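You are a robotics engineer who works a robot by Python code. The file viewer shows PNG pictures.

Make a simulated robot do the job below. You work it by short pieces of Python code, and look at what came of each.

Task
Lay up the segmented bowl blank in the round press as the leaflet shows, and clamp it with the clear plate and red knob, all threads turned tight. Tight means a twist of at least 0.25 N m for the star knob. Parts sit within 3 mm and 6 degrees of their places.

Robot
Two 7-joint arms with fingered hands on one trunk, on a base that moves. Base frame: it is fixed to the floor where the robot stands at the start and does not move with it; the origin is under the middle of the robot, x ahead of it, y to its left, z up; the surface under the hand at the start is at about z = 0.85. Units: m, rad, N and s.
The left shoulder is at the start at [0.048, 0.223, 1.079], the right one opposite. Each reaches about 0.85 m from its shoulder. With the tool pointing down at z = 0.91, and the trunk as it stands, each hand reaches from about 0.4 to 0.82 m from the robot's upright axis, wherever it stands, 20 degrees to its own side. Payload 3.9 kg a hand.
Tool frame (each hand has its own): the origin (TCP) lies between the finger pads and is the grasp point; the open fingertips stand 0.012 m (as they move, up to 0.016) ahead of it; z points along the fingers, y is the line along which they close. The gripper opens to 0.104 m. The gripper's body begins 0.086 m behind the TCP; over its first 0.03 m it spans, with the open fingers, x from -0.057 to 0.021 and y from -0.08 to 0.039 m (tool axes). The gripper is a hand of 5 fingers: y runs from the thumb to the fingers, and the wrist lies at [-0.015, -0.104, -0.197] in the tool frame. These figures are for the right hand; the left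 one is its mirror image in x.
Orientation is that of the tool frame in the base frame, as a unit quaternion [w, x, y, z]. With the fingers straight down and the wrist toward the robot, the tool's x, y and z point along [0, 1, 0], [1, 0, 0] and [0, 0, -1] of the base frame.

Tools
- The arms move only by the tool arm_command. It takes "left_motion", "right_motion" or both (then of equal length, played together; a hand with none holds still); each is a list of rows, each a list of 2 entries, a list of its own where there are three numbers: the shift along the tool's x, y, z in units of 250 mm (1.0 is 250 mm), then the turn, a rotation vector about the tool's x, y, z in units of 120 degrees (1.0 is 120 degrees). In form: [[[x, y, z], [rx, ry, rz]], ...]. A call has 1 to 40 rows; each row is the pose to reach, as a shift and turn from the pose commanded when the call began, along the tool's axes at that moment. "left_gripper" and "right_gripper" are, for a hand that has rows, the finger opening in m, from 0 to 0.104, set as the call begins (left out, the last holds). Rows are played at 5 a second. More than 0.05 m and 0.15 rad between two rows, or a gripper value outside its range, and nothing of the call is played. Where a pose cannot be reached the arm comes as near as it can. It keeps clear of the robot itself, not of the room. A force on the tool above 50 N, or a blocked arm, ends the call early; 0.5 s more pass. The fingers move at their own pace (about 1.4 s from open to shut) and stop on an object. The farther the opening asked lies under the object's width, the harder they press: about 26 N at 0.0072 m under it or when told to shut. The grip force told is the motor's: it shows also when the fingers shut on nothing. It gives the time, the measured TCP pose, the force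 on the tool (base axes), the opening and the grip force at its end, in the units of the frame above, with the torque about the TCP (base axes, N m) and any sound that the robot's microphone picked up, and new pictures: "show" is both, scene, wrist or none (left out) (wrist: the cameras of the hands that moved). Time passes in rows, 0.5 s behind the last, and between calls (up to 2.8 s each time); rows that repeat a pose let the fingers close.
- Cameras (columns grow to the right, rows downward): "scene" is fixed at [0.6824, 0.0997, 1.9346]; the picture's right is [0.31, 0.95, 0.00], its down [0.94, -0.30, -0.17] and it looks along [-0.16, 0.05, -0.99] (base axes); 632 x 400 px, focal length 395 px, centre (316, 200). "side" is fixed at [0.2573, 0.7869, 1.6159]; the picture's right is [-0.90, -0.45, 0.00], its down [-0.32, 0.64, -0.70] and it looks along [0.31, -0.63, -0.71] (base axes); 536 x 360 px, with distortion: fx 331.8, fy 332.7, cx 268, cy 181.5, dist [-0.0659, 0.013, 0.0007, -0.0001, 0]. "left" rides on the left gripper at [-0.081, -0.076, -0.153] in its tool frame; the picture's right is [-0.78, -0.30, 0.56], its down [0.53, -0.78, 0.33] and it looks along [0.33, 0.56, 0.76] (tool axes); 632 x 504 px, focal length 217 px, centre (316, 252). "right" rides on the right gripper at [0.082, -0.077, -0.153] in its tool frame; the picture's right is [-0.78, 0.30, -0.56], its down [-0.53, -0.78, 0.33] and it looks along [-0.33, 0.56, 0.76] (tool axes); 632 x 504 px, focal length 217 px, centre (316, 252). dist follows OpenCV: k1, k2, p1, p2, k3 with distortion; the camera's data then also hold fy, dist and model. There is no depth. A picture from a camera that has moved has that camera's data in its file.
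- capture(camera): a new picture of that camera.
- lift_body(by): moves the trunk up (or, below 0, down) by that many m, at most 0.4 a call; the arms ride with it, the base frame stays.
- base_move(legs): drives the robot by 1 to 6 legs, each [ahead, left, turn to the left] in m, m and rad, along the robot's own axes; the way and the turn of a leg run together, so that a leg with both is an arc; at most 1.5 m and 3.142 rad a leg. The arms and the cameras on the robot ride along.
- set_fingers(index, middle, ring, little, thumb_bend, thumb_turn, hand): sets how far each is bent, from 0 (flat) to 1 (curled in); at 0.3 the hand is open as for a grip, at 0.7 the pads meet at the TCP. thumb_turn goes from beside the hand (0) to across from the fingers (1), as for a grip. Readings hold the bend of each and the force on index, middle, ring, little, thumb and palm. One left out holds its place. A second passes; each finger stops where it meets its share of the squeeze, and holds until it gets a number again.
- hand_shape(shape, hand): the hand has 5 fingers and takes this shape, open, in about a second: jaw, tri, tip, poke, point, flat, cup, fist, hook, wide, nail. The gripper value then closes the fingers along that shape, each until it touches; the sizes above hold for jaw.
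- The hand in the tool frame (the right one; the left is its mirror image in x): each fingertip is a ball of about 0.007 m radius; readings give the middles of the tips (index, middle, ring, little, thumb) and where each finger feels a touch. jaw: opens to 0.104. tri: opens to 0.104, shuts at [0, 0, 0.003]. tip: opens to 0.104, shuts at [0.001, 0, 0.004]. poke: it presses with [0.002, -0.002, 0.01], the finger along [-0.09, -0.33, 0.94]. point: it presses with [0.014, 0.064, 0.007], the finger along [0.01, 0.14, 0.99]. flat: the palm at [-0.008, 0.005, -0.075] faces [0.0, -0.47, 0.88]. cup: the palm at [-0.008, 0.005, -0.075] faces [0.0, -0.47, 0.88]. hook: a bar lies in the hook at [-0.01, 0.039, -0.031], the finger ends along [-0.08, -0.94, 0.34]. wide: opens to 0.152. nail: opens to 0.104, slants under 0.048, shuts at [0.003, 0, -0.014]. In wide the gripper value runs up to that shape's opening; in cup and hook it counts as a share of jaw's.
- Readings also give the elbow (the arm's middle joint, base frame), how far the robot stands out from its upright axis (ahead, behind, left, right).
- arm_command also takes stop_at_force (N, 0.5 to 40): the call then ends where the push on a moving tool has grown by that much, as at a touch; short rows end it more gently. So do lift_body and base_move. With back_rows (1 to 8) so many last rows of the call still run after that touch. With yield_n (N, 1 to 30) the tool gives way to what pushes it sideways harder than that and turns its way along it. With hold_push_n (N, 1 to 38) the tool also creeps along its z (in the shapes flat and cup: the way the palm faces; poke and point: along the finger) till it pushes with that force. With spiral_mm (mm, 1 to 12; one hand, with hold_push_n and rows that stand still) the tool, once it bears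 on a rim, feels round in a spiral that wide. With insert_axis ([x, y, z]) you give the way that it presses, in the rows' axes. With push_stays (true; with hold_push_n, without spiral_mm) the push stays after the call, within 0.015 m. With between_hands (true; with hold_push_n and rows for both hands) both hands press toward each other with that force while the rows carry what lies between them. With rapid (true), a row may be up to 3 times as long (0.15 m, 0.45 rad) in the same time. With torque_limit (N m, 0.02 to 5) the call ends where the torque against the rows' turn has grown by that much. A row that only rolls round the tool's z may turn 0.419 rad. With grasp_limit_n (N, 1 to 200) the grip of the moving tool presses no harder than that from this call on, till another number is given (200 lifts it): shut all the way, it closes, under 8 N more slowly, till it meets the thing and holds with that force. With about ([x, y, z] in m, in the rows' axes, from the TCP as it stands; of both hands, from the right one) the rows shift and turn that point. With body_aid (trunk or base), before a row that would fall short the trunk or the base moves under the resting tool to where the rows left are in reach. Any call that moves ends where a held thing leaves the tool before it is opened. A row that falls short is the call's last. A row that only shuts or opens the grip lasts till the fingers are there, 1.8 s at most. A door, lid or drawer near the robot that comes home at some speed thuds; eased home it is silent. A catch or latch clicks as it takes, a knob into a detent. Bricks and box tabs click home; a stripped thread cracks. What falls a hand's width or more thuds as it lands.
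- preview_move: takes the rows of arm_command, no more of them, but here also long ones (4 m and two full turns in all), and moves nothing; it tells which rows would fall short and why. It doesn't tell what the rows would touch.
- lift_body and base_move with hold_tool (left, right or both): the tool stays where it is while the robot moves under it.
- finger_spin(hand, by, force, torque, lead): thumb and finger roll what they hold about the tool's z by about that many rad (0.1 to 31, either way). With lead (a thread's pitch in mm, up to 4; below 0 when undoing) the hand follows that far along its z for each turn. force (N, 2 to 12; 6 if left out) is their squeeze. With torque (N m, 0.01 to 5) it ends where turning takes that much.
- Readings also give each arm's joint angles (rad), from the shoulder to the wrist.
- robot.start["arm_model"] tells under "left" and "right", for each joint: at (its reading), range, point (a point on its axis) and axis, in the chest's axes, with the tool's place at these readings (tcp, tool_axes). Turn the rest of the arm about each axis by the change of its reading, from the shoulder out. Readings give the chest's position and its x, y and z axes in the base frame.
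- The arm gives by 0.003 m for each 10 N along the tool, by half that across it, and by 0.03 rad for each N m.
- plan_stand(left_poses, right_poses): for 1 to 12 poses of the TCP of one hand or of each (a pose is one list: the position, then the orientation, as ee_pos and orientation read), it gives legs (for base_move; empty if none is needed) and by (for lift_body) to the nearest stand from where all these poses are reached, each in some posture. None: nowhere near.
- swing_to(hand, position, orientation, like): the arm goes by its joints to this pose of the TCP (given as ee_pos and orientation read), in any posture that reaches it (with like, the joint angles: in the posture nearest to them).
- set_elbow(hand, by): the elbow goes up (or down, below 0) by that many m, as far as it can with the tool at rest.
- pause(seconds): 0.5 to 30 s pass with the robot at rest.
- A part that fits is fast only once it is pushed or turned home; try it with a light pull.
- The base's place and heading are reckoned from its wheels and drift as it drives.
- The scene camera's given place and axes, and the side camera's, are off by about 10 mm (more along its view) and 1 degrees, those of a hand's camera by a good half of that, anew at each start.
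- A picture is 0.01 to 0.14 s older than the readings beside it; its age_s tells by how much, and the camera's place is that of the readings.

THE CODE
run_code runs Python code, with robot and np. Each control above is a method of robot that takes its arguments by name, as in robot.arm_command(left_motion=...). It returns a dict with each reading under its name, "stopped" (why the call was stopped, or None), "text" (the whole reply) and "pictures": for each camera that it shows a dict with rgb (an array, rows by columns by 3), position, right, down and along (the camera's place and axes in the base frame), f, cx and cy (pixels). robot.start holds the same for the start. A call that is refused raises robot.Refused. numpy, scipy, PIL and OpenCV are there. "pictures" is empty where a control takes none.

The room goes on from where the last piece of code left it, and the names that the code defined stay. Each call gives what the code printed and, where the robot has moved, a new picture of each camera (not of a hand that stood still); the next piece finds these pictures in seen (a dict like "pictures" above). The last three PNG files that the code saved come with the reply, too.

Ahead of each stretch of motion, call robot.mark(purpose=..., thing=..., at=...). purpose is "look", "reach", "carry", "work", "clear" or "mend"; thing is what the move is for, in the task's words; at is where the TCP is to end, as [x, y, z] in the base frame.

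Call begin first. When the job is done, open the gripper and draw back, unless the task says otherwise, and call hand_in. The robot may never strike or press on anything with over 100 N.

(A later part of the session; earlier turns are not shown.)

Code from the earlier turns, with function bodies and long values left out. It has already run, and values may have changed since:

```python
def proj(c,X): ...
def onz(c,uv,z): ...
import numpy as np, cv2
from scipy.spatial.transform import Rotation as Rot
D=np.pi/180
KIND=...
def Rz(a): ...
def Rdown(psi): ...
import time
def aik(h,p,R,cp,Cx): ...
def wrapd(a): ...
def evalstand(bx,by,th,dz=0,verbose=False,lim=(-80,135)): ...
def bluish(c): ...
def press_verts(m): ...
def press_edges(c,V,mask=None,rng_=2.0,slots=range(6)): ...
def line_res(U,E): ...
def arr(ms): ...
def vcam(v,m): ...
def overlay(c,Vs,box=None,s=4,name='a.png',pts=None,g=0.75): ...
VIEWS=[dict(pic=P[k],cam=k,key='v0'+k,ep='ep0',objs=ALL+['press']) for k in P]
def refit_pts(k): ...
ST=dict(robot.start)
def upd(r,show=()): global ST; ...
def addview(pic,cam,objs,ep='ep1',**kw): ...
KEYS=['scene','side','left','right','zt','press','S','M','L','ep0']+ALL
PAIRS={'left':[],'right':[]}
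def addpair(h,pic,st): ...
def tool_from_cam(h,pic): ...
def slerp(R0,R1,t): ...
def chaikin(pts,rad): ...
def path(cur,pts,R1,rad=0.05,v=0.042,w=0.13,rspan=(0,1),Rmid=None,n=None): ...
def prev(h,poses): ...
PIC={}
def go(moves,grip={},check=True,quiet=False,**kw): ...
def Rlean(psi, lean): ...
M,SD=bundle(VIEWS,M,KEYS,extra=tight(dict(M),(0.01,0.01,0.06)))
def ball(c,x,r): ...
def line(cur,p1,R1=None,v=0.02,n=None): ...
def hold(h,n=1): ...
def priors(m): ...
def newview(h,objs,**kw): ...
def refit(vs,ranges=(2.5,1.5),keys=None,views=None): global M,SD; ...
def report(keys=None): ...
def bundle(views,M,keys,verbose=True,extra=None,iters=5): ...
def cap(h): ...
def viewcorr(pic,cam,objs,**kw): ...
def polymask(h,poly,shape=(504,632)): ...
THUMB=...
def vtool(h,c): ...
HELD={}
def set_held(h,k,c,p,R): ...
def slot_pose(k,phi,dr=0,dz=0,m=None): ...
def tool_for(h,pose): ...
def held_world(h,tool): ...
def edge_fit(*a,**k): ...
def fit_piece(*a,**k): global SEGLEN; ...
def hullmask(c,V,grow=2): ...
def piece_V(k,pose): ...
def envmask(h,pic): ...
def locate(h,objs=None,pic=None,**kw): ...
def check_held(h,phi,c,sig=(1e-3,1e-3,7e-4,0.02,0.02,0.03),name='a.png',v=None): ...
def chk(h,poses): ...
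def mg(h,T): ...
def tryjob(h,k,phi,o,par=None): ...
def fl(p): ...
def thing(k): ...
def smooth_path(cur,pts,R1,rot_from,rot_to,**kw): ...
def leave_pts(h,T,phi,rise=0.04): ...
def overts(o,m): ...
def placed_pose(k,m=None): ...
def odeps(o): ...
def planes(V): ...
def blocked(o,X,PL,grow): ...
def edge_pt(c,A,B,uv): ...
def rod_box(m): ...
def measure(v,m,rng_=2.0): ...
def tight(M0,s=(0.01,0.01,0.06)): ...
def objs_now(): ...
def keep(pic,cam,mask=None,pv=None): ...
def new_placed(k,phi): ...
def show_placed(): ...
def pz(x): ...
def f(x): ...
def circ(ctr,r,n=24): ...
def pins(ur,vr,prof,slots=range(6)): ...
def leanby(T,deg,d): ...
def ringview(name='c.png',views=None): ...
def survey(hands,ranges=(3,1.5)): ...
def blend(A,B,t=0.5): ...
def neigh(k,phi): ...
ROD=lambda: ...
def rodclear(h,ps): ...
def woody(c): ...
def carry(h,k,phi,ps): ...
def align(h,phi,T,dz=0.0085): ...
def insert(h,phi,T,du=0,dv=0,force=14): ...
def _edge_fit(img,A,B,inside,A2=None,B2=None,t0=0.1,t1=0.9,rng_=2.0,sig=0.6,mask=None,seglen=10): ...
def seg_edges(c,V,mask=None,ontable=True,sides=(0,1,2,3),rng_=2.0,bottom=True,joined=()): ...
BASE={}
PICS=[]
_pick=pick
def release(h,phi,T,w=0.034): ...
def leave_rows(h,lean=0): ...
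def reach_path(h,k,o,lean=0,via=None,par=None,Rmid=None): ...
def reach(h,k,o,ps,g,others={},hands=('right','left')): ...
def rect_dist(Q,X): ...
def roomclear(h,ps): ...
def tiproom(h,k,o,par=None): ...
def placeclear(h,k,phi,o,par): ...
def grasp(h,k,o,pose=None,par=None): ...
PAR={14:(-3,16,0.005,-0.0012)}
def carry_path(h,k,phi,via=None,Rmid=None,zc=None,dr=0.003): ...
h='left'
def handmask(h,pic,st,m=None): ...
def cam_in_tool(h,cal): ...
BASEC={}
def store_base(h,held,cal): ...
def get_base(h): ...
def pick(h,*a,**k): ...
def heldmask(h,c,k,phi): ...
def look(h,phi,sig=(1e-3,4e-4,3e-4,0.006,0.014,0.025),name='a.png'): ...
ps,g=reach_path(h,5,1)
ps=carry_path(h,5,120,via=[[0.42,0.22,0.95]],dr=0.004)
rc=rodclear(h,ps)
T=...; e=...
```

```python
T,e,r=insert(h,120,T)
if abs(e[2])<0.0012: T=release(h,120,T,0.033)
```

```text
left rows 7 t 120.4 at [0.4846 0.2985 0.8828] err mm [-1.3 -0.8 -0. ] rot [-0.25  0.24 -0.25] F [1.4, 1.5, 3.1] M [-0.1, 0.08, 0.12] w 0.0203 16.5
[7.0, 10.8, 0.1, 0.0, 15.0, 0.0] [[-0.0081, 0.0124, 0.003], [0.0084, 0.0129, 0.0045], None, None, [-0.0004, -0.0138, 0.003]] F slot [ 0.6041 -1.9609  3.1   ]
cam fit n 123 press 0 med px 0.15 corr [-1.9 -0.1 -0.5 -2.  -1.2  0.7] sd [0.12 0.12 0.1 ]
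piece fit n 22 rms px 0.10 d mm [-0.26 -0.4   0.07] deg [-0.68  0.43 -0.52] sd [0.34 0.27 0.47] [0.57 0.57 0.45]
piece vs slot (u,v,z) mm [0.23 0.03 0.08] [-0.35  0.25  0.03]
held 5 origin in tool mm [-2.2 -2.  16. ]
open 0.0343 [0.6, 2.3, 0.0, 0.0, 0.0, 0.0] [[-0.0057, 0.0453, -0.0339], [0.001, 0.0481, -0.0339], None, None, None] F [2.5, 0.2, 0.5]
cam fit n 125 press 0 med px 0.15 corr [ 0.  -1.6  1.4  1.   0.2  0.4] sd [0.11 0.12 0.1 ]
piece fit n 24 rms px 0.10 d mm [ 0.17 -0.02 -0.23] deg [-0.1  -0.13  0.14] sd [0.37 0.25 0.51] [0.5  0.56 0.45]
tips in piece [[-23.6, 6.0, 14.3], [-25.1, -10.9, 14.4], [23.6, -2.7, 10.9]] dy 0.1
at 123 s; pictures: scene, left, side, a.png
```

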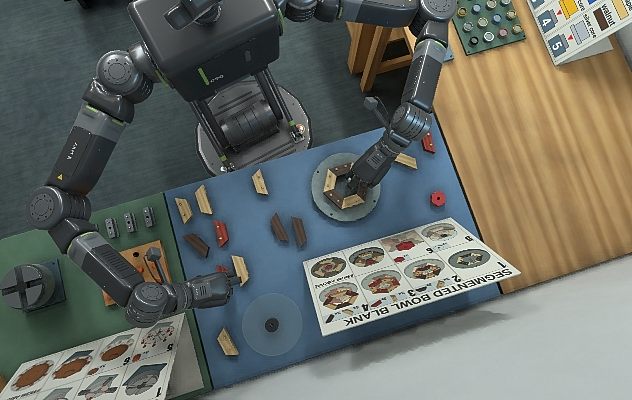

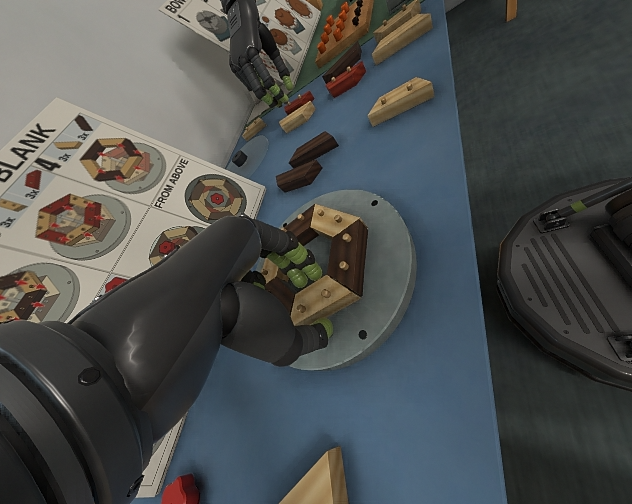

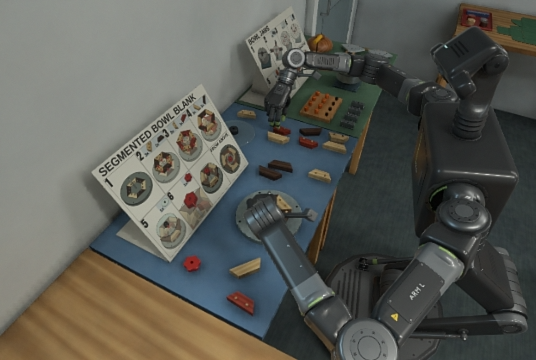

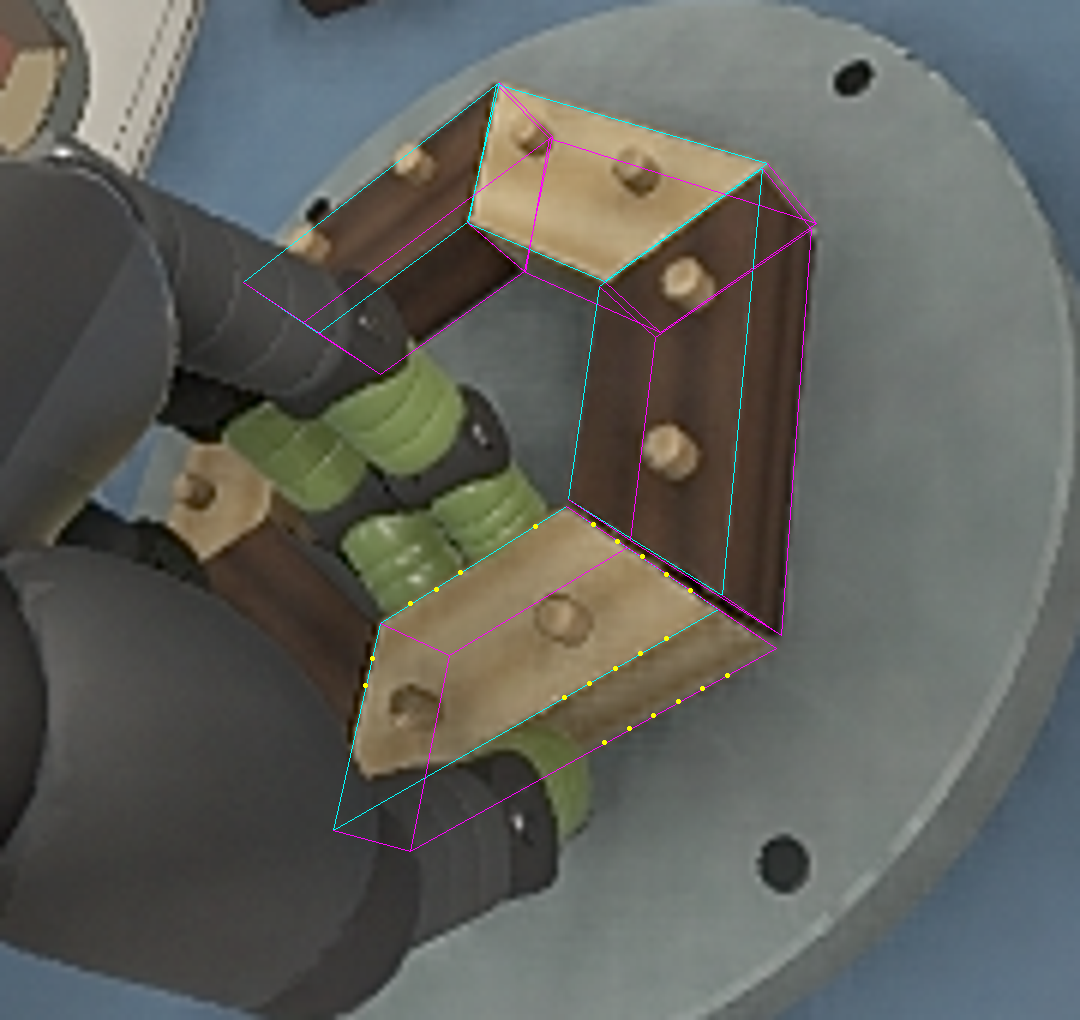

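```python
def fullchk(h,k,phi,o,par=None):
    g=grasp(h,k,o,par=par); q=grasp(h,k,o,slot_pose(k,phi),par); up_=lambda T,d:(T[0]+[0,0,d],T[1])
    cp,Cx=np.array(ST['chest position']),np.array(ST['chest axes']).T
    a=aik(h,*g,cp,Cx); b=aik(h,*up_(q,0.02),cp,Cx)
    print('#%d->%d %s %s'%(k,phi,h,['in','out'][o]),par,'pick',None if a is None else (round(a[0],2),a[1].round(1)),'place',None if b is None else (round(b[0],2),b[1].round(1)),'room',roomclear(h,[g,up_(g,0.07)]),'rod',placeclear(h,k,phi,o,par),'tips',tiproom(h,k,o,par))
fullchk('right',15,30,0); fullchk('right',15,30,0,(-1,20,0))
for sg in (0,-6,-10,-14): fullchk('right',15,270,1,(3,sg,0.002))
fullchk('right',15,150,1,(3,-10,0.002)); fullchk('right',1,150,1,(3,-10,0.002)); fullchk('right',1,150,1,(3,0,0.004))
fullchk('left',1,30,0); fullchk('left',1,30,0,(-1,10,-0.003)); fullchk('left',1,270,0); fullchk('right',4,30,0); fullchk('left',7,330,0); fullchk('left',4,150,1); fullchk('left',18,90,1); fullchk('right',13,210,1)
for sg in (0,-6,-10,-14):
    g=grasp('right',15,1,par=(3,sg,0.002)); mid=(np.array([0.62,0.0,0.96]),Rdown(10*D))
    print(sg,chk('right',[mid,(g[0]+[0,0,0.08],g[1]),g]))
```

```text
#15->30 right in None pick None place (np.float64(0.29), array([ 1.8, -0.1, -1.5,  1.3,  1. , -1.4,  1.1])) room [192. -48.  42.] rod 9 tips (np.float64(94.9), 13)
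#15->30 right in (-1, 20, 0) pick None place (np.float64(0.17), array([ 1.8, -0.2, -1.6,  1.2,  0.9, -1.6,  1. ])) room [193. -18.  59.] rod 13 tips (np.float64(95.8), 13)
#15->270 right out (3, 0, 0.002) pick (np.float64(0.07), array([ 1.9,  0.2, -2.5,  0.5,  1.7, -1.5,  1.8])) place (np.float64(0.77), array([ 1.8,  0.4, -1.6,  1.7,  1.7, -0.9, -0.1])) room [78. 42. 24.] rod 7 tips (np.float64(106.3), 13)
#15->270 right out (3, -6, 0.002) pick (np.float64(0.33), array([ 1.9,  0.3, -2.2,  0.8,  1.4, -1.5,  2. ])) place (np.float64(0.76), array([ 1.8,  0.4, -1.6,  1.6,  1.9, -0.9, -0.2])) room [86. 40. 41.] rod 7 tips (np.float64(104.9), 13)
#15->270 right out (3, -10, 0.002) pick (np.float64(0.45), array([ 1.9,  0.4, -2.1,  0.9,  1.3, -1.5,  2.1])) place (np.float64(0.75), array([ 1.8,  0.3, -1.6,  1.5,  1.9, -0.9, -0.2])) room [92. 38. 53.] rod 7 tips (np.float64(104.0), 13)
#15->270 right out (3, -14, 0.002) pick (np.float64(0.51), array([ 1.9,  0.4, -2. ,  1. ,  1.2, -1.5,  2.2])) place (np.float64(0.73), array([ 1.8,  0.3, -1.6,  1.5,  2. , -1. , -0.3])) room [98. 36. 60.] rod 7 tips (np.float64(103.1), 13)
#15->150 right out (3, -10, 0.002) pick (np.float64(0.45), array([ 1.9,  0.4, -2.1,  0.9,  1.3, -1.5,  2.1])) place None room [92. 38. 53.] rod 7 tips (np.float64(104.0), 13)
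#1->150 right out (3, -10, 0.002) pick (np.float64(0.46), array([ 1.6,  1.5, -1.5,  2.1,  2.2, -1.2, -1. ])) place None room [285. 212. 353.] rod 7 tips (np.float64(0.3), 2)
#1->150 right out (3, 0, 0.004) pick (np.float64(0.35), array([ 0.2,  1.5, -0.1,  2.2,  2. , -1.2, -1. ])) place None room [293. 219. 385.] rod 8 tips (np.float64(1.8), 2)
#1->30 left in None pick (np.float64(0.15), array([ 1.6, -0.3, -1.6,  1.5,  1.3, -1. ,  0.1])) place (np.float64(0.54), array([ 2.1,  0.5, -2. ,  1.9,  1.2, -1.5,  1.6])) room [303. 224. 426.] rod 9 tips (np.float64(4.7), 2)
#1->30 left in (-1, 10, -0.003) pick (np.float64(0.15), array([ 1.7, -0.3, -1.6,  1.5,  1.3, -1. ,  0.1])) place (np.float64(0.53), array([ 2.2,  0.5, -2. ,  1.8,  1.3, -1.4,  1.6])) room [309. 225. 426.] rod 10 tips (np.float64(4.8), 2)
#1->270 left in None pick (np.float64(0.15), array([ 1.6, -0.3, -1.6,  1.5,  1.3, -1. ,  0.1])) place (np.float64(0.73), array([ 1.6,  0.7, -1.3,  1.8,  1.9, -1.2, -0.8])) room [303. 224. 426.] rod 9 tips (np.float64(4.7), 2)
#4->30 right in None pick (np.float64(0.17), array([ 2.4,  0.7, -2.4,  2.3,  1.4, -0.4,  0.2])) place (np.float64(0.29), array([ 1.8, -0.1, -1.5,  1.3,  1. , -1.4,  1.1])) room [194. 337. 435.] rod 9 tips (np.float64(75.9), 9)
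#7->330 left in None pick (np.float64(0.32), array([ 1.7, -0.1, -1.6,  1.4,  1.7, -0.9, -0.5])) place (np.float64(0.59), array([ 1.5,  0.7, -1.2,  1.9,  1.1, -1.4,  0.4])) room [190. 188. 336.] rod 9 tips (np.float64(12.5), 6)
#4->150 left out None pick (np.float64(0.59), array([ 1.3,  0.4, -1.2,  1.9,  1.5, -1.2, -0.3])) place (np.float64(0.31), array([ 1. ,  0.9, -0.6,  2.2,  1.2, -1.5,  0.3])) room [187. 340. 409.] rod 8 tips (np.float64(77.6), 9)
#18->90 left out None pick (np.float64(0.41), array([ 1.9,  1. , -2. ,  1.1,  2.5, -1.6, -1.9])) place (np.float64(0.62), array([ 1.7,  0.9, -1.4,  1.5,  2.2, -1.4, -1.1])) room [163. 749. 373.] rod 8 tips (np.float64(25.9), 16)
#13->210 right out None pick (np.float64(0.8), array([ 1.5,  1. , -1.3,  1.4,  2. , -1.2, -1. ])) place (np.float64(0.51), array([ 1.8,  0.1, -1.6,  1.9,  1. , -1.5,  1.5])) room [156.  83. 199.] rod 8 tips (np.float64(-0.2), 12)
0 every row is in reach
-6 every row is in reach
-10 every row is in reach
-14 every row is in reach
at 123 s; pictures: scene, side
```

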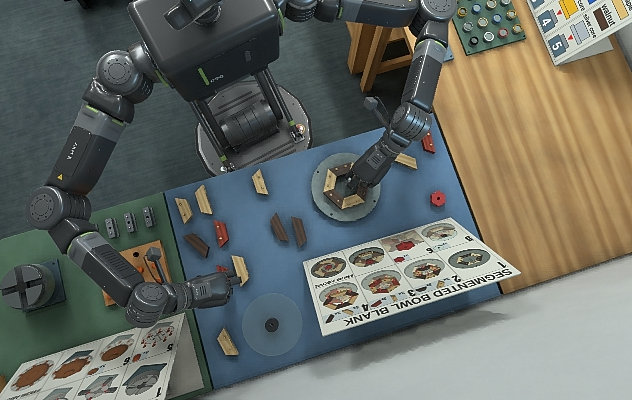

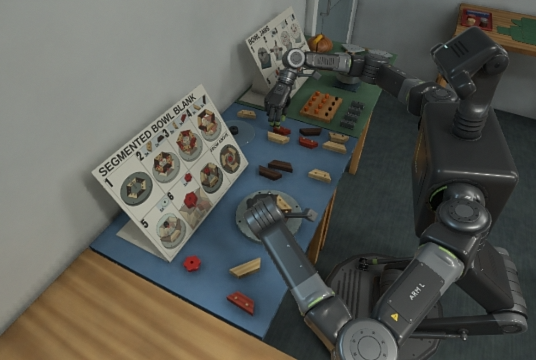

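```python
PAR[15]=(3,-10,0.002)
ps,g=reach_path('left',18,1,lean=4); print(rodclear('left',ps),roomclear('left',ps))
TL=reach('left',18,1,ps,g); print(ST['left_elbow'])
```

```text
[4, 5, 6, 17, 53, 86, 116, 145, 178, 210, 213, 213, 213] [135. 538. 367.]
left rows 13 t 125.7 at [0.4532 0.5174 0.8926] err mm [ 0.5  0.9 -0.4] rot [ 0.07  0.16 -0.3 ] F [-1.0, -0.5, 0.0] M [-0.02, -0.02, -0.01] w 0.0368 0.0
n 3982 median px 0.09 rms 0.2
placed #8 at 240: u -0.0 v 0.2 z 0.3 mm yaw 1.6 deg sd [0.1 0.1 0.1]
placed #11 at 180: u -0.3 v 0.6 z 0.2 mm yaw 1.6 deg sd [0.1 0.1 0.1]
placed #3 at 0: u -0.1 v -0.2 z 0.1 mm yaw 0.3 deg sd [0.1 0.1 0.1]
placed #14 at 60: u 0.2 v -0.8 z 0.3 mm yaw 0.2 deg sd [0.1 0.1 0.1]
placed #17 at 300: u -0.0 v -0.1 z -0.1 mm yaw -0.1 deg sd [0.2 0.3 0.1]
placed #5 at 120: u 0.3 v -0.1 z 0.2 mm yaw 0.7 deg sd [0.2 0.4 0.1]
to go [ -0.3  -0.4 -28.5] [-0.17 -0.22  0.23]
[0.1863, 0.5693, 1.0432]
at 126 s; pictures: scene, left, side, c.png
```

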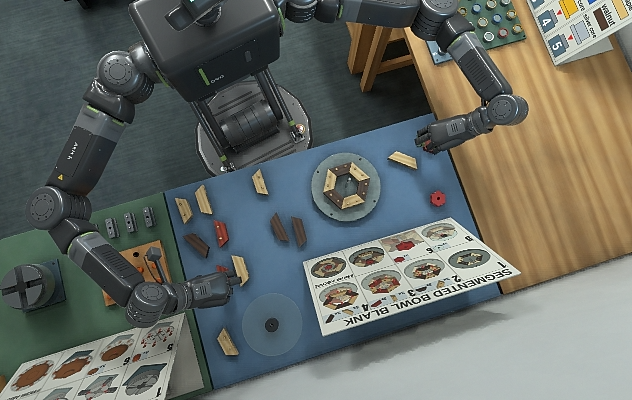

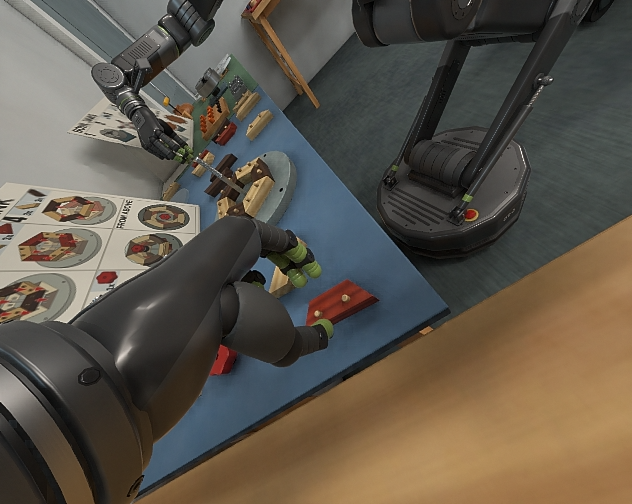

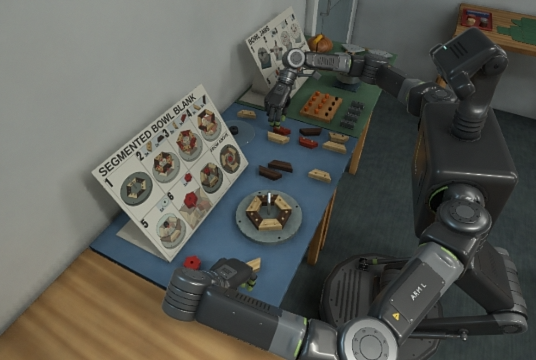

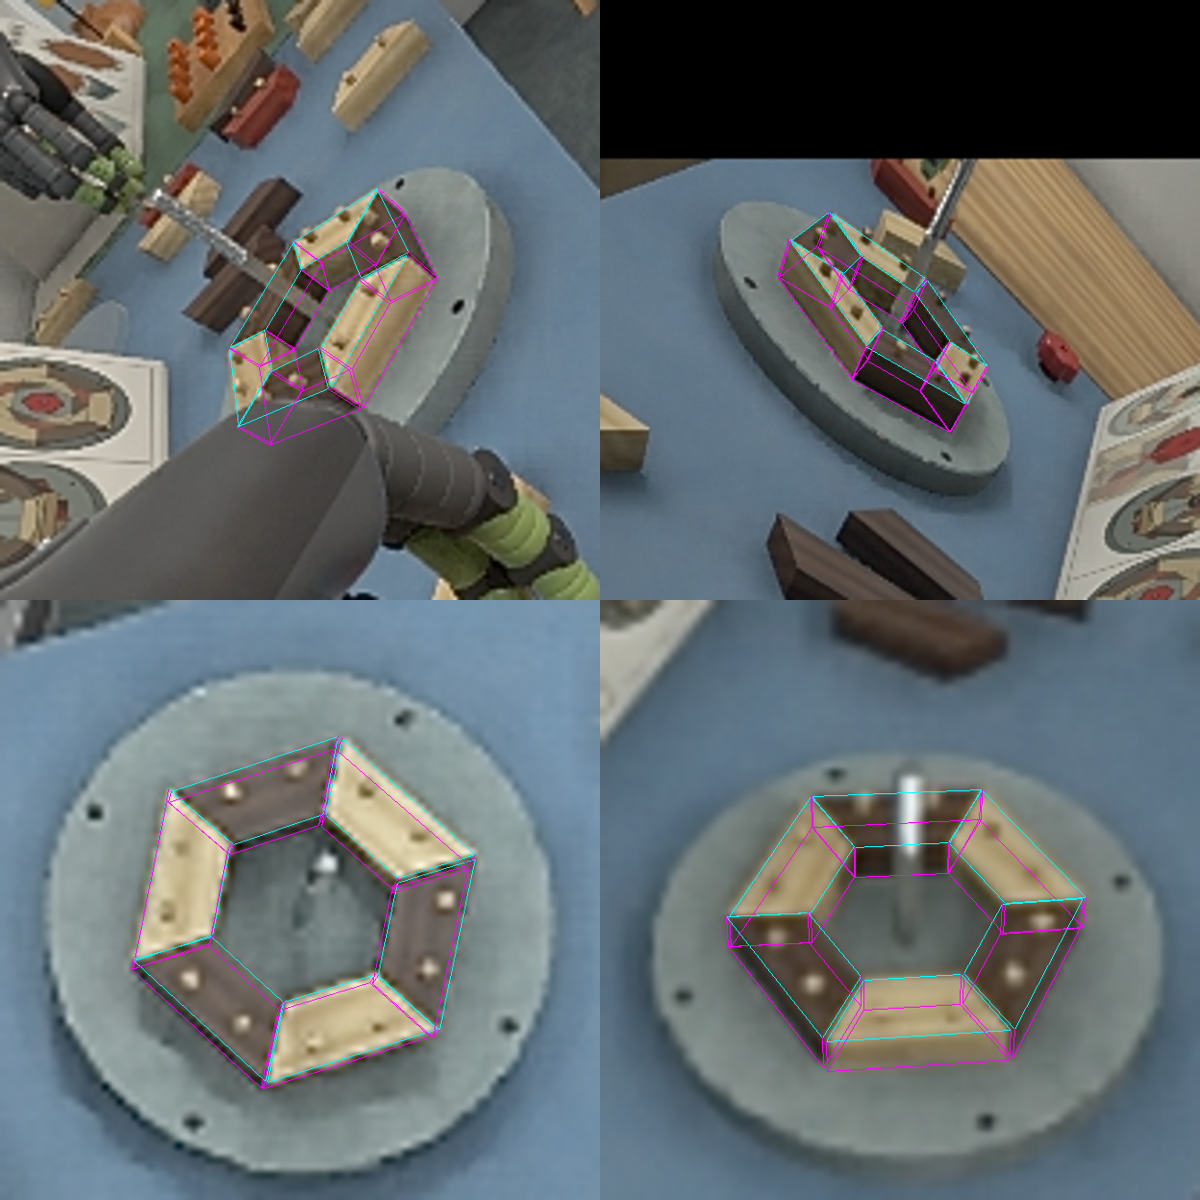

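```python
hh,pic,cc=[x for x in PICS if x[2] is not None][-1]
p,R=placed_pose(11)
for uv in ((683,278),(665,447)):
    X=onz(cc,np.array([232+uv[0]/6,190+uv[1]/6]),p[2]+0.0175+0.006); print(((X-p)@R*1e3).round(1))
def dowels(k,pose,du,dv,prof=((0,0.003),(0.005,0.003),(0.006,0.0022))):
    return [circ(pose[0]+pose[1]@[du,s*dv,0.0175+z],r) for s in (-1,1) for z,r in prof]
w=[w for w in VIEWS if w['key']=='v25left'][0]; cc2=vcam(w,M)
overlay(cc2,dowels(14,placed_pose(14),0.0045,0.013)+dowels(3,placed_pose(3),0.0045,0.013),(450,20,560,200),7,'a.png')
w=[w for w in VIEWS if w['key']=='v7right'][0]; cc3=vcam(w,M)
overlay(cc3,dowels(7,(np.r_[M[7][:2],M['zt']],Rz(M[7][2])),0.0045,0.0154)+dowels(3,(np.r_[M[3][:2],M['zt']],Rz(M[3][2])),0.0045,0.013)+dowels(4,(np.r_[M[4][:2],M['zt']],Rz(M[4][2])),0.0045,0.0154),(130,160,360,430),5,'b.png')
```

```text
[ 5.4 12.3 23.5]
[  5.7 -13.7  23.5]
at 126 s; pictures: a.png, b.png
```

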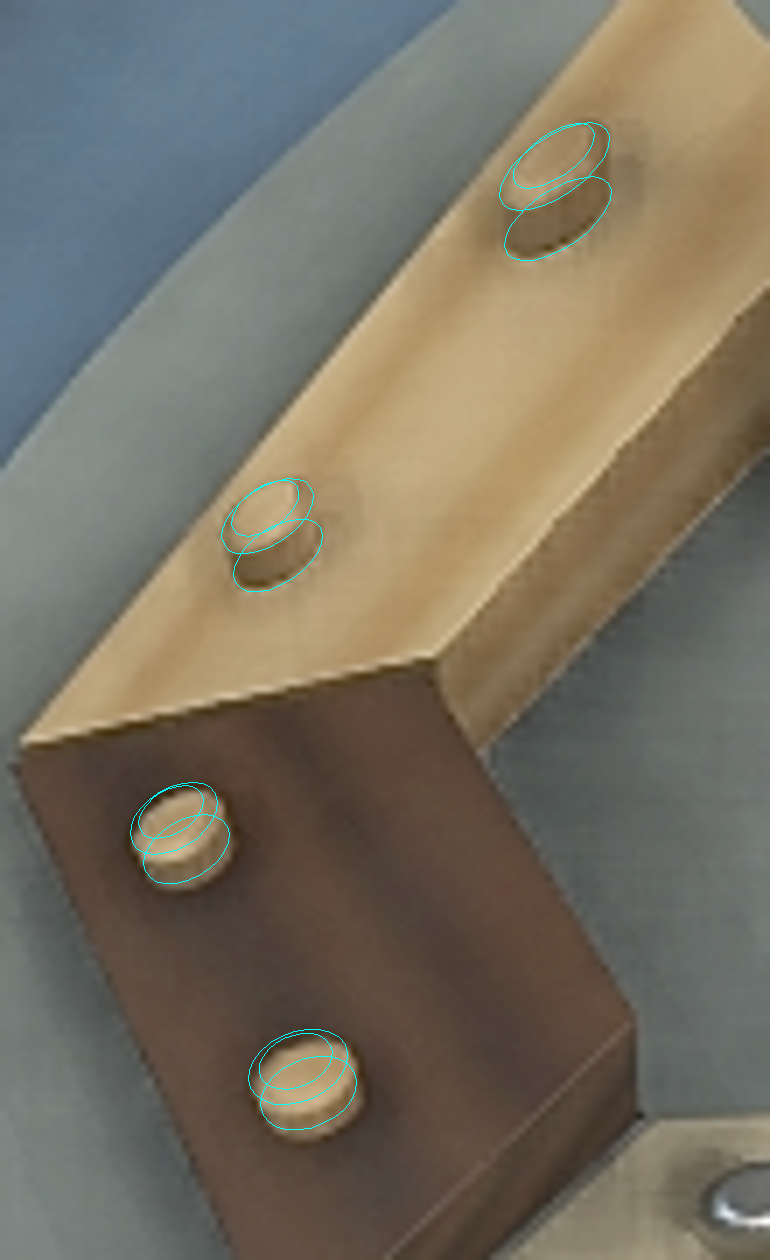

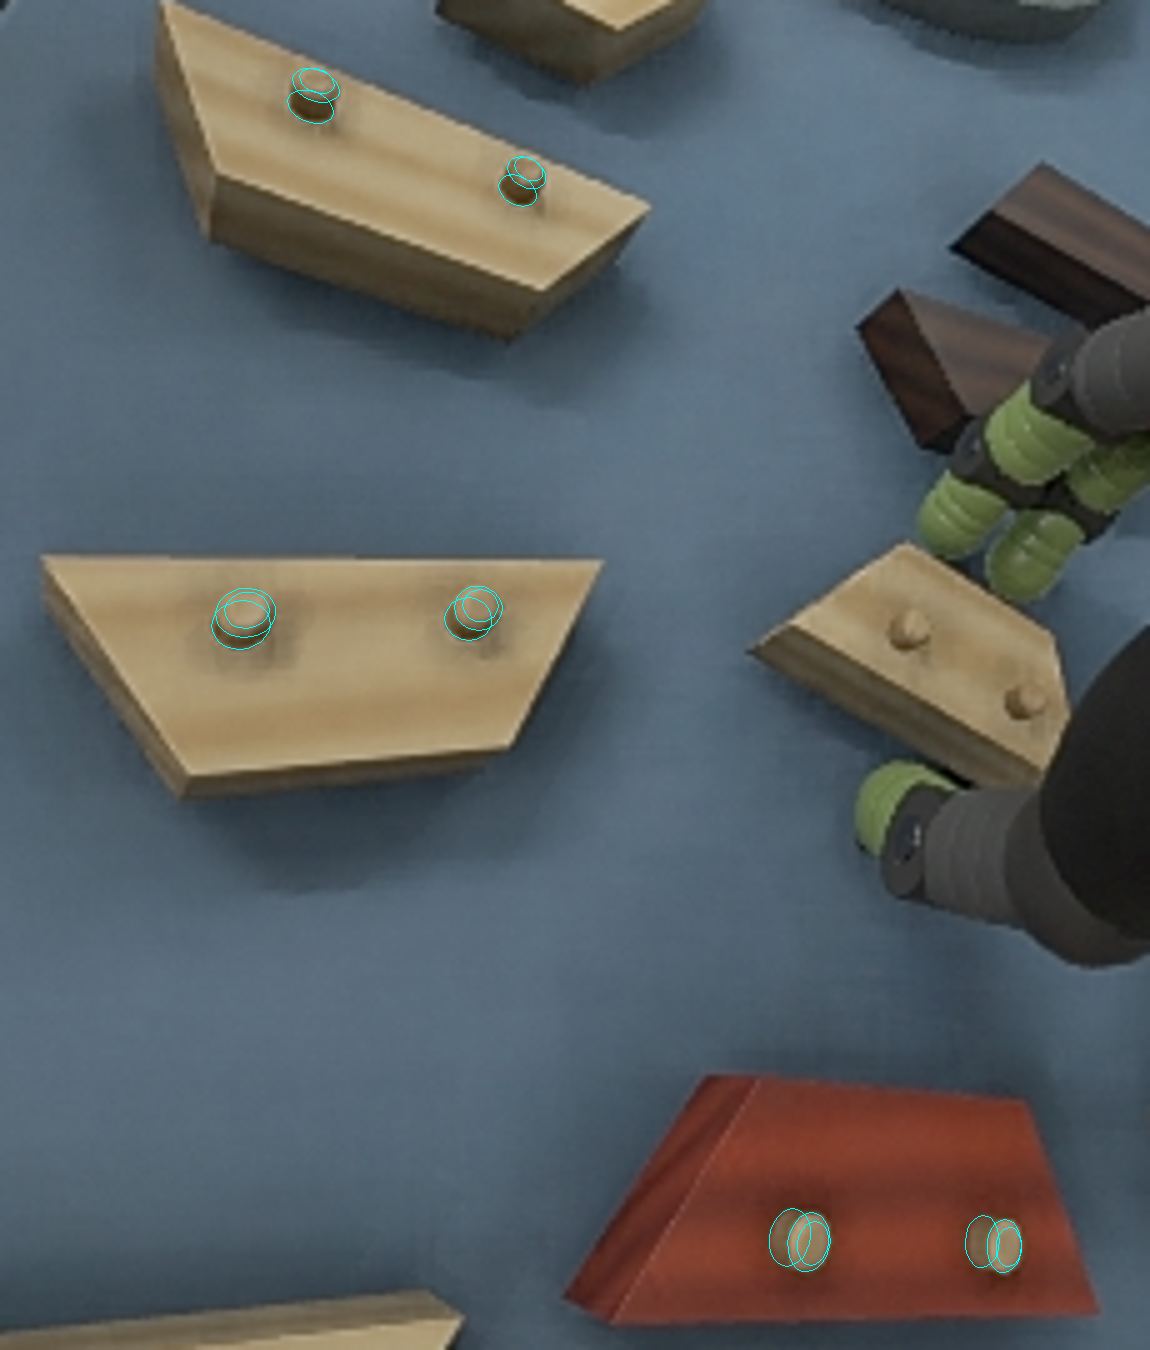

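```python
TH=0.0175
hh,pic,cc=[x for x in PICS if x[2] is not None][-1]; zp=M['zt'][0]+M['press'][3]
for uv in ((783,863),(853,77),(318,211)):
    X=onz(cc,np.array([232+uv[0]/6,190+uv[1]/6]),zp)[:2]-M['press'][:2]; print(np.linalg.norm(X),np.arctan2(X[1],X[0])/D)
```

```text
0.0856966291687678 134.95400507143393
0.08655780413767998 -134.50764120202209
0.08720827218356605 -45.13624236056633
at 126 s; pictures: none, as the robot has not moved
```

```python
M['screw']=np.array([0.086,0.0005]); KEYS.insert(10,'screw')
def press_verts(m):
    p=m['press']; a=(np.arange(6)*60+30)*D+p[2]; z=m['zt'][0]+p[3]
    V=[np.c_[p[0]+r*np.cos(a),p[1]+r*np.sin(a),np.full(6,z)] for r in (p[4],p[5])]
    for b in (np.arange(4)*90+45)*D+p[2]:
        V.append(np.array([p[0]+m['screw'][0]*np.cos(b),p[1]+m['screw'][0]*np.sin(b),z+m['screw'][1]])+0.002*np.array([[1,0,0],[-1,0,0],[0,1,0],[0,-1,0]]))
    return np.vstack(V)
def odeps(o):
    if o=='press': return ['press','zt','screw']
    if isinstance(o,str): return [o,'press','zt',KIND[int(o[1:])][0]]
    return [o,'zt',KIND[o][0]]
_press_edges=press_edges
def press_edges(c,V,mask=None,rng_=2.0,slots=range(6)):
    out=_press_edges(c,V[:12],mask,rng_,slots); img=c['rgb']
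    for s in range(4):
        i=12+4*s; X=V[i:i+2].mean(0)
        if (X-c['position'])@c['along']<0.04: continue
        u0=proj(c,X); A=np.c_[proj(c,X+[1e-3,0,0])-u0,proj(c,X+[0,1e-3,0])-u0]; sv_=np.linalg.svd(A)[1]
        if sv_[1]<0.33: continue
        Ai=np.linalg.inv(A); u=u0.copy(); ok=False
        for it in range(3):
            r=int(sv_[0]*7+3); x0,y0=int(u[0]),int(u[1])
            if x0-r<0 or y0-r<0 or x0+r>=img.shape[1] or y0+r>=img.shape[0]: ok=False;break
            yy,xx=np.mgrid[y0-r:y0+r+1,x0-r:x0+r+1]; q=np.stack([xx+.5,yy+.5],-1); d=np.linalg.norm((q-u)@Ai.T,axis=-1); I=img[yy,xx].astype(float)
            lim=3.3+1.3/sv_[1]; ins=d<lim; ring=(d>=lim)&(d<lim+1.2/sv_[1])
            if mask is not None and mask[yy[ins|ring],xx[ins|ring]].any(): ok=False;break
            bg=np.median(I[ring],0); g=bg.mean()-I.mean(-1); pk=np.percentile(g[d<2.2+0.4/sv_[1]],70)
            if pk<22 or not (bg[1]>=bg[0] and abs(bg[1]-bg[2])<0.15*bg[1]): ok=False;break
            wgt=np.clip((g/pk-0.25)/0.6,0,1)*ins; u=(q*wgt[...,None]).sum((0,1))/wgt.sum()
            ok=np.percentile(np.abs(g[ring]),90)<0.4*pk
        if ok and np.linalg.norm(u-u0)<rng_+0.3: out+=[(i,i+1,u,0.13),(i+2,i+3,u,0.13)]
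    return out
_overlay=overlay
def overlay(c,Vs,*a,**k): return _overlay(c,[V[:12] if len(V)==28 else V for V in Vs],*a,**k)
_tight=tight
def tight(M0,s=(0.01,0.01,0.06)):
    f=_tight(M0,s); return lambda m: np.r_[f(m),(m['screw']-[0.086,0.0005])/0.002]
t0=time.time(); refit(VIEWS,(1.5,1.2)); print(time.time()-t0,M['screw'],SD['screw'],M['press']); show_placed()
print([np.round(w['r']['press'][w['E']['press'][0]>=12],2).tolist() for w in VIEWS if 'press' in w['E']])
```

```text
n 4078 median px 0.089 rms 0.187
23.170146465301514 [0.0862 0.0004] [0.0001 0.0001] [ 0.506   0.2601 -0.0027  0.0178  0.0657  0.0359  0.096 ]
placed #8 at 240: u 0.0 v 0.1 z 0.3 mm yaw 1.7 deg sd [0.1 0.1 0.1]
placed #11 at 180: u -0.2 v 0.6 z 0.1 mm yaw 1.5 deg sd [0.1 0.1 0.1]
placed #3 at 0: u -0.0 v -0.2 z 0.2 mm yaw 0.3 deg sd [0.1 0.1 0.1]
placed #14 at 60: u 0.3 v 0.3 z 0.1 mm yaw 0.2 deg sd [0.1 0.1 0.1]
placed #17 at 300: u -0.0 v -0.1 z -0.1 mm yaw -0.3 deg sd [0.2 0.3 0.1]
placed #5 at 120: u 0.3 v -0.1 z 0.2 mm yaw 0.9 deg sd [0.2 0.4 0.1]
[[-0.0, 0.04, -0.01, -0.22], [-0.03, -0.16, 0.04, -0.16], [-0.14, -0.09, -0.01, -0.03, -0.13, -0.03, -0.0, 0.07], [], [-0.11, -0.07, -0.1, -0.18, 0.04, -0.03], [0.11, -0.12, -0.08, -0.17, -0.06, 0.01, -0.01, -0.12], [-0.09, -0.0], [-0.07, 0.08], [-0.06, 0.0], [0.02, 0.03, -0.1, 0.03], [], [-0.08, -0.06, -0.05, 0.14, -0.02, -0.05, 0.03, -0.05], [], [0.02, -0.05, -0.05, 0.09, -0.06, -0.07, -0.07, -0.06], [-0.15, -0.07, 0.07, -0.09, -0.03, 0.03, -0.05, -0.05], [-0.02, -0.1, 0.02, -0.06, 0.01, -0.09], [], [-0.09, 0.01, -0.03, 0.01, -0.03, -0.11, -0.01, -0.07], [-0.2, -0.03], [], [-0.02, -0.02, 0.09, -0.02], [-0.09, 0.05], [-0.0, -0.08]]
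at 126 s; pictures: none, as the robot has not moved
```

```python
h='right'; PAR[13]=(5,0,0.004,-0.002); print(tiproom(h,13,1))
c,v=locate(h,objs_now()); T=vtool(h,c)
pick(h,13,1,T)
ps=carry_path(h,13,210,zc=0.945); rc=rodclear(h,ps); print(rc,roomclear(h,ps),prev(h,ps))
print('final clearance',rodclear(h,[tool_for(h,slot_pose(13,210,0,z)) for z in (0.015,0.008,0)]))
if min(rc)>=2:
    T,e=carry(h,13,210,ps); print(ST['right_finger forces'],ST['right_joint angles'])
    if np.abs(e[:2]).max()<0.008 and np.linalg.norm(ST['right_ft_force'])<2.5: T,e,r=align(h,210,T)
```

```text
(np.float64(2.1), 12)
cam fit n 194 press 0 med px 0.11 corr [ 0.3 -0.3  0.  -0.1 -0.1 -0.4] sd [0.13 0.06 0.06]
right rows 6 t 127.7 at [ 0.6485 -0.1214  0.8662] err mm [ 0.8 -0.3  1.3] rot [ 0.18 -0.22  0.11] F [0.9, -0.5, 1.2] M [0.05, -0.05, 0.01] w 0.0351 0.0
cam fit n 170 press 0 med px 0.11 corr [-1.1  0.2  0.3 -0.7 -0.   1.3] sd [0.1  0.05 0.08]
grasp error mm (tool) [-0.2 -0.6 -0.3]
  >> left_mean force: [-0.04, 0.09, -0.05]
  >> right_mean force: [0.67, -0.11, 2.8]
w 0.02 [7.7, 5.7, 0.0, 0.1, 13.2, 0.0] [[0.0096, 0.0109, 0.004], [-0.0092, 0.0119, 0.0033], None, None, [0.0002, -0.015, 0.003]] F [0.67, -0.11, 2.8]
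cam fit n 159 press 0 med px 0.12 corr [-1.   0.1  0.3 -0.1  1.4  1.3] sd [0.1  0.05 0.08]
piece fit n 23 rms px 0.14 d mm [2.62 0.13 0.  ] deg [0.24 0.19 1.88] sd [0.2  0.16 0.19] [0.39 0.44 0.48]
held 13 origin in tool mm [ 4.  -2.4 14.6]
[362, 362, 345, 307, 268, 230, 194, 158, 124, 93, 70, 53, 25, 16, 13, 12, 11] [126.  85. 199.] every row is in reach
final clearance [8, 8, 8]
right rows 17 t 133.8 at [0.4602 0.2292 0.9157] err mm [-0.   0.   0.3] rot [-0.09  0.11  0.23] F [0.6, 0.0, -0.4] M [0.02, -0.01, 0.02] w 0.0189 16.9
cam fit n 95 press 6 med px 0.08 corr [-0.8  0.   1.   0.5  1.1  0.3] sd [0.16 0.18 0.08]
piece fit n 21 rms px 0.31 d mm [-0.31 -0.37 -0.04] deg [0.25 1.06 0.14] sd [0.21 0.19 0.28] [0.32 0.47 0.38]
piece vs slot (u,v,z) mm [ 2.11 -0.56 14.22] [0.3  0.98 0.35]
held 13 origin in tool mm [ 4.3 -2.  14.7]
[9.7, 5.3, 0.0, 0.1, 15.0, 0.0] [1.772, 0.112, -1.527, 1.95, 0.915, -1.573, 1.539]
right rows 4 t 135.2 at [0.4625 0.2301 0.909 ] err mm [-0.1  0.1  0.1] rot [-0.06  0.11  0.2 ] F [1.0, 0.2, 0.0] M [-0.02, -0.03, 0.0] w 0.0183 16.2
[9.9, 5.3, 0.0, 0.0, 15.2, 0.0] [[0.0086, 0.0105, 0.0036], [-0.0091, 0.0121, 0.0028], None, None, [0.0013, -0.0141, 0.003]]
cam fit n 92 press 6 med px 0.08 corr [-0.8  0.5  0.6 -0.2  3.   0.6] sd [0.16 0.17 0.08]
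piece fit n 23 rms px 0.19 d mm [-0.44 -0.35 -0.21] deg [-0.05  0.4  -1.53] sd [0.2  0.17 0.27] [0.3  0.46 0.38]
piece vs slot (u,v,z) mm [0.6  0.22 7.65] [-0.17 -0.7  -1.57]
held 13 origin in tool mm [ 4.4 -2.  14.9]
at 135 s; pictures: scene, right, side, b.png, a.png
```

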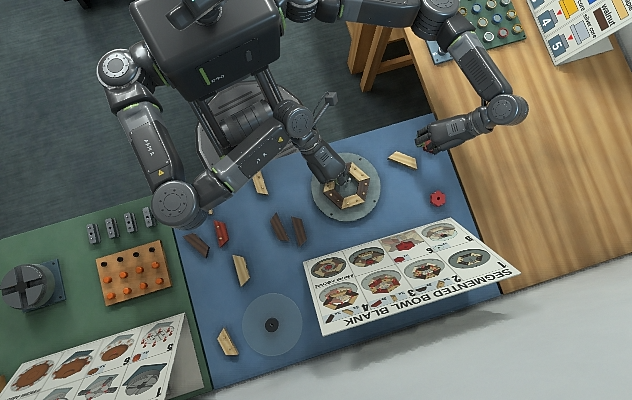

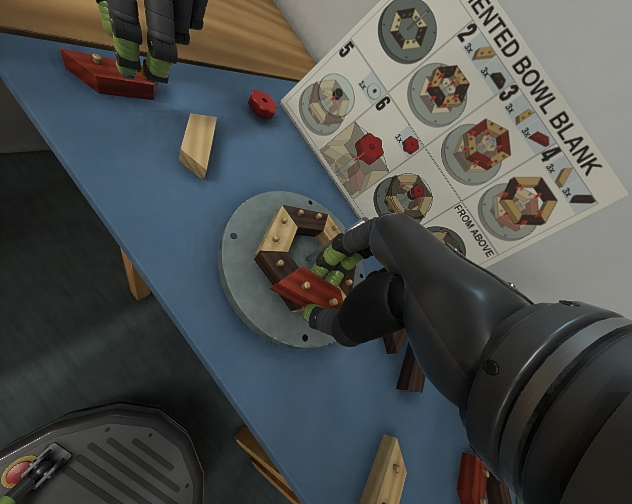

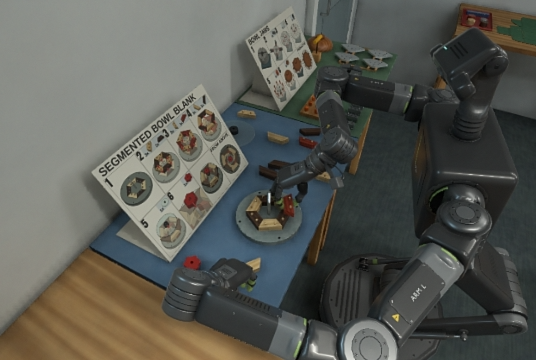

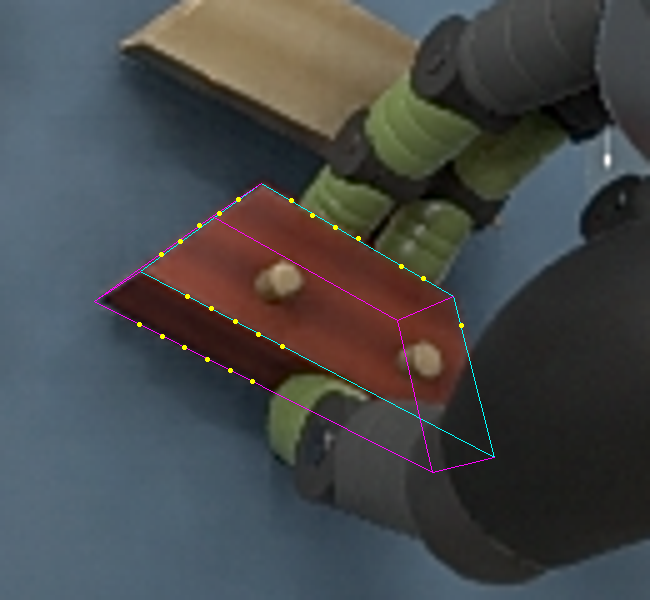

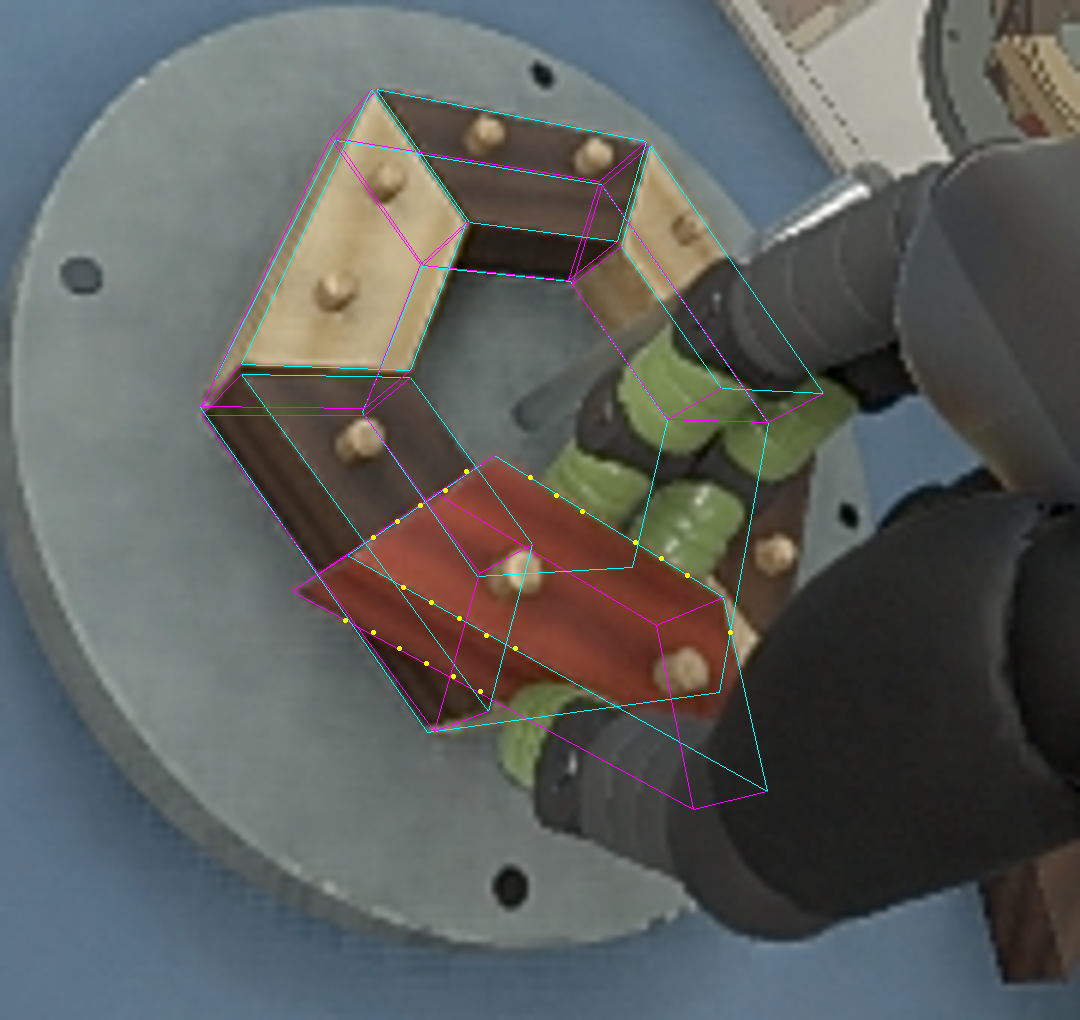

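```python
h='right'
T,e,r=insert(h,210,T)
print(e)
if abs(e[2])<0.0012:
    T=release(h,210,T)
```

```text
right rows 7 t 136.9 at [0.4629 0.2302 0.9012] err mm [0.4 0.2 1.8] rot [ 0.29 -0.04 -0.25] F [0.8, 1.0, 2.1] M [0.01, 0.02, 0.0] w 0.0184 16.1
[8.8, 7.0, 0.1, 0.1, 15.2, 0.0] [[0.0089, 0.0113, 0.0041], [-0.0086, 0.0121, 0.0029], None, None, [-0.0001, -0.0144, 0.003]] F slot [-1.1916 -0.4692  2.1   ]
cam fit n 85 press 6 med px 0.09 corr [-0.3 -0.3  0.6 -0.6 -0.3  0.8] sd [0.17 0.17 0.08]
piece fit n 22 rms px 0.12 d mm [-0.4   0.06 -0.1 ] deg [0.54 0.14 0.58] sd [0.31 0.29 0.47] [0.6  0.51 0.4 ]
piece vs slot (u,v,z) mm [-0.45  0.33  0.17] [ 0.32 -0.09  1.82]
held 13 origin in tool mm [ 3.9 -2.  14.8]
[-0.0004  0.0003  0.0002]
open 0.0346 [0.0, 0.1, 0.0, 0.0, 0.1, 0.1] None F [-0.6, 0.4, 0.2]
cam fit n 89 press 4 med px 0.09 corr [-0.6  0.1  0.3 -0.3 -0.   0.9] sd [0.18 0.18 0.08]
piece fit n 20 rms px 0.23 d mm [0.18 0.19 0.11] deg [0.81 0.05 1.21] sd [0.35 0.38 0.55] [1.07 0.53 0.55]
tips in piece [[-25.3, -3.8, 13.2], [-24.8, 14.5, 12.4], [24.0, 3.3, 9.3]] dy -0.2
at 139 s; pictures: scene, right, side, a.png
```

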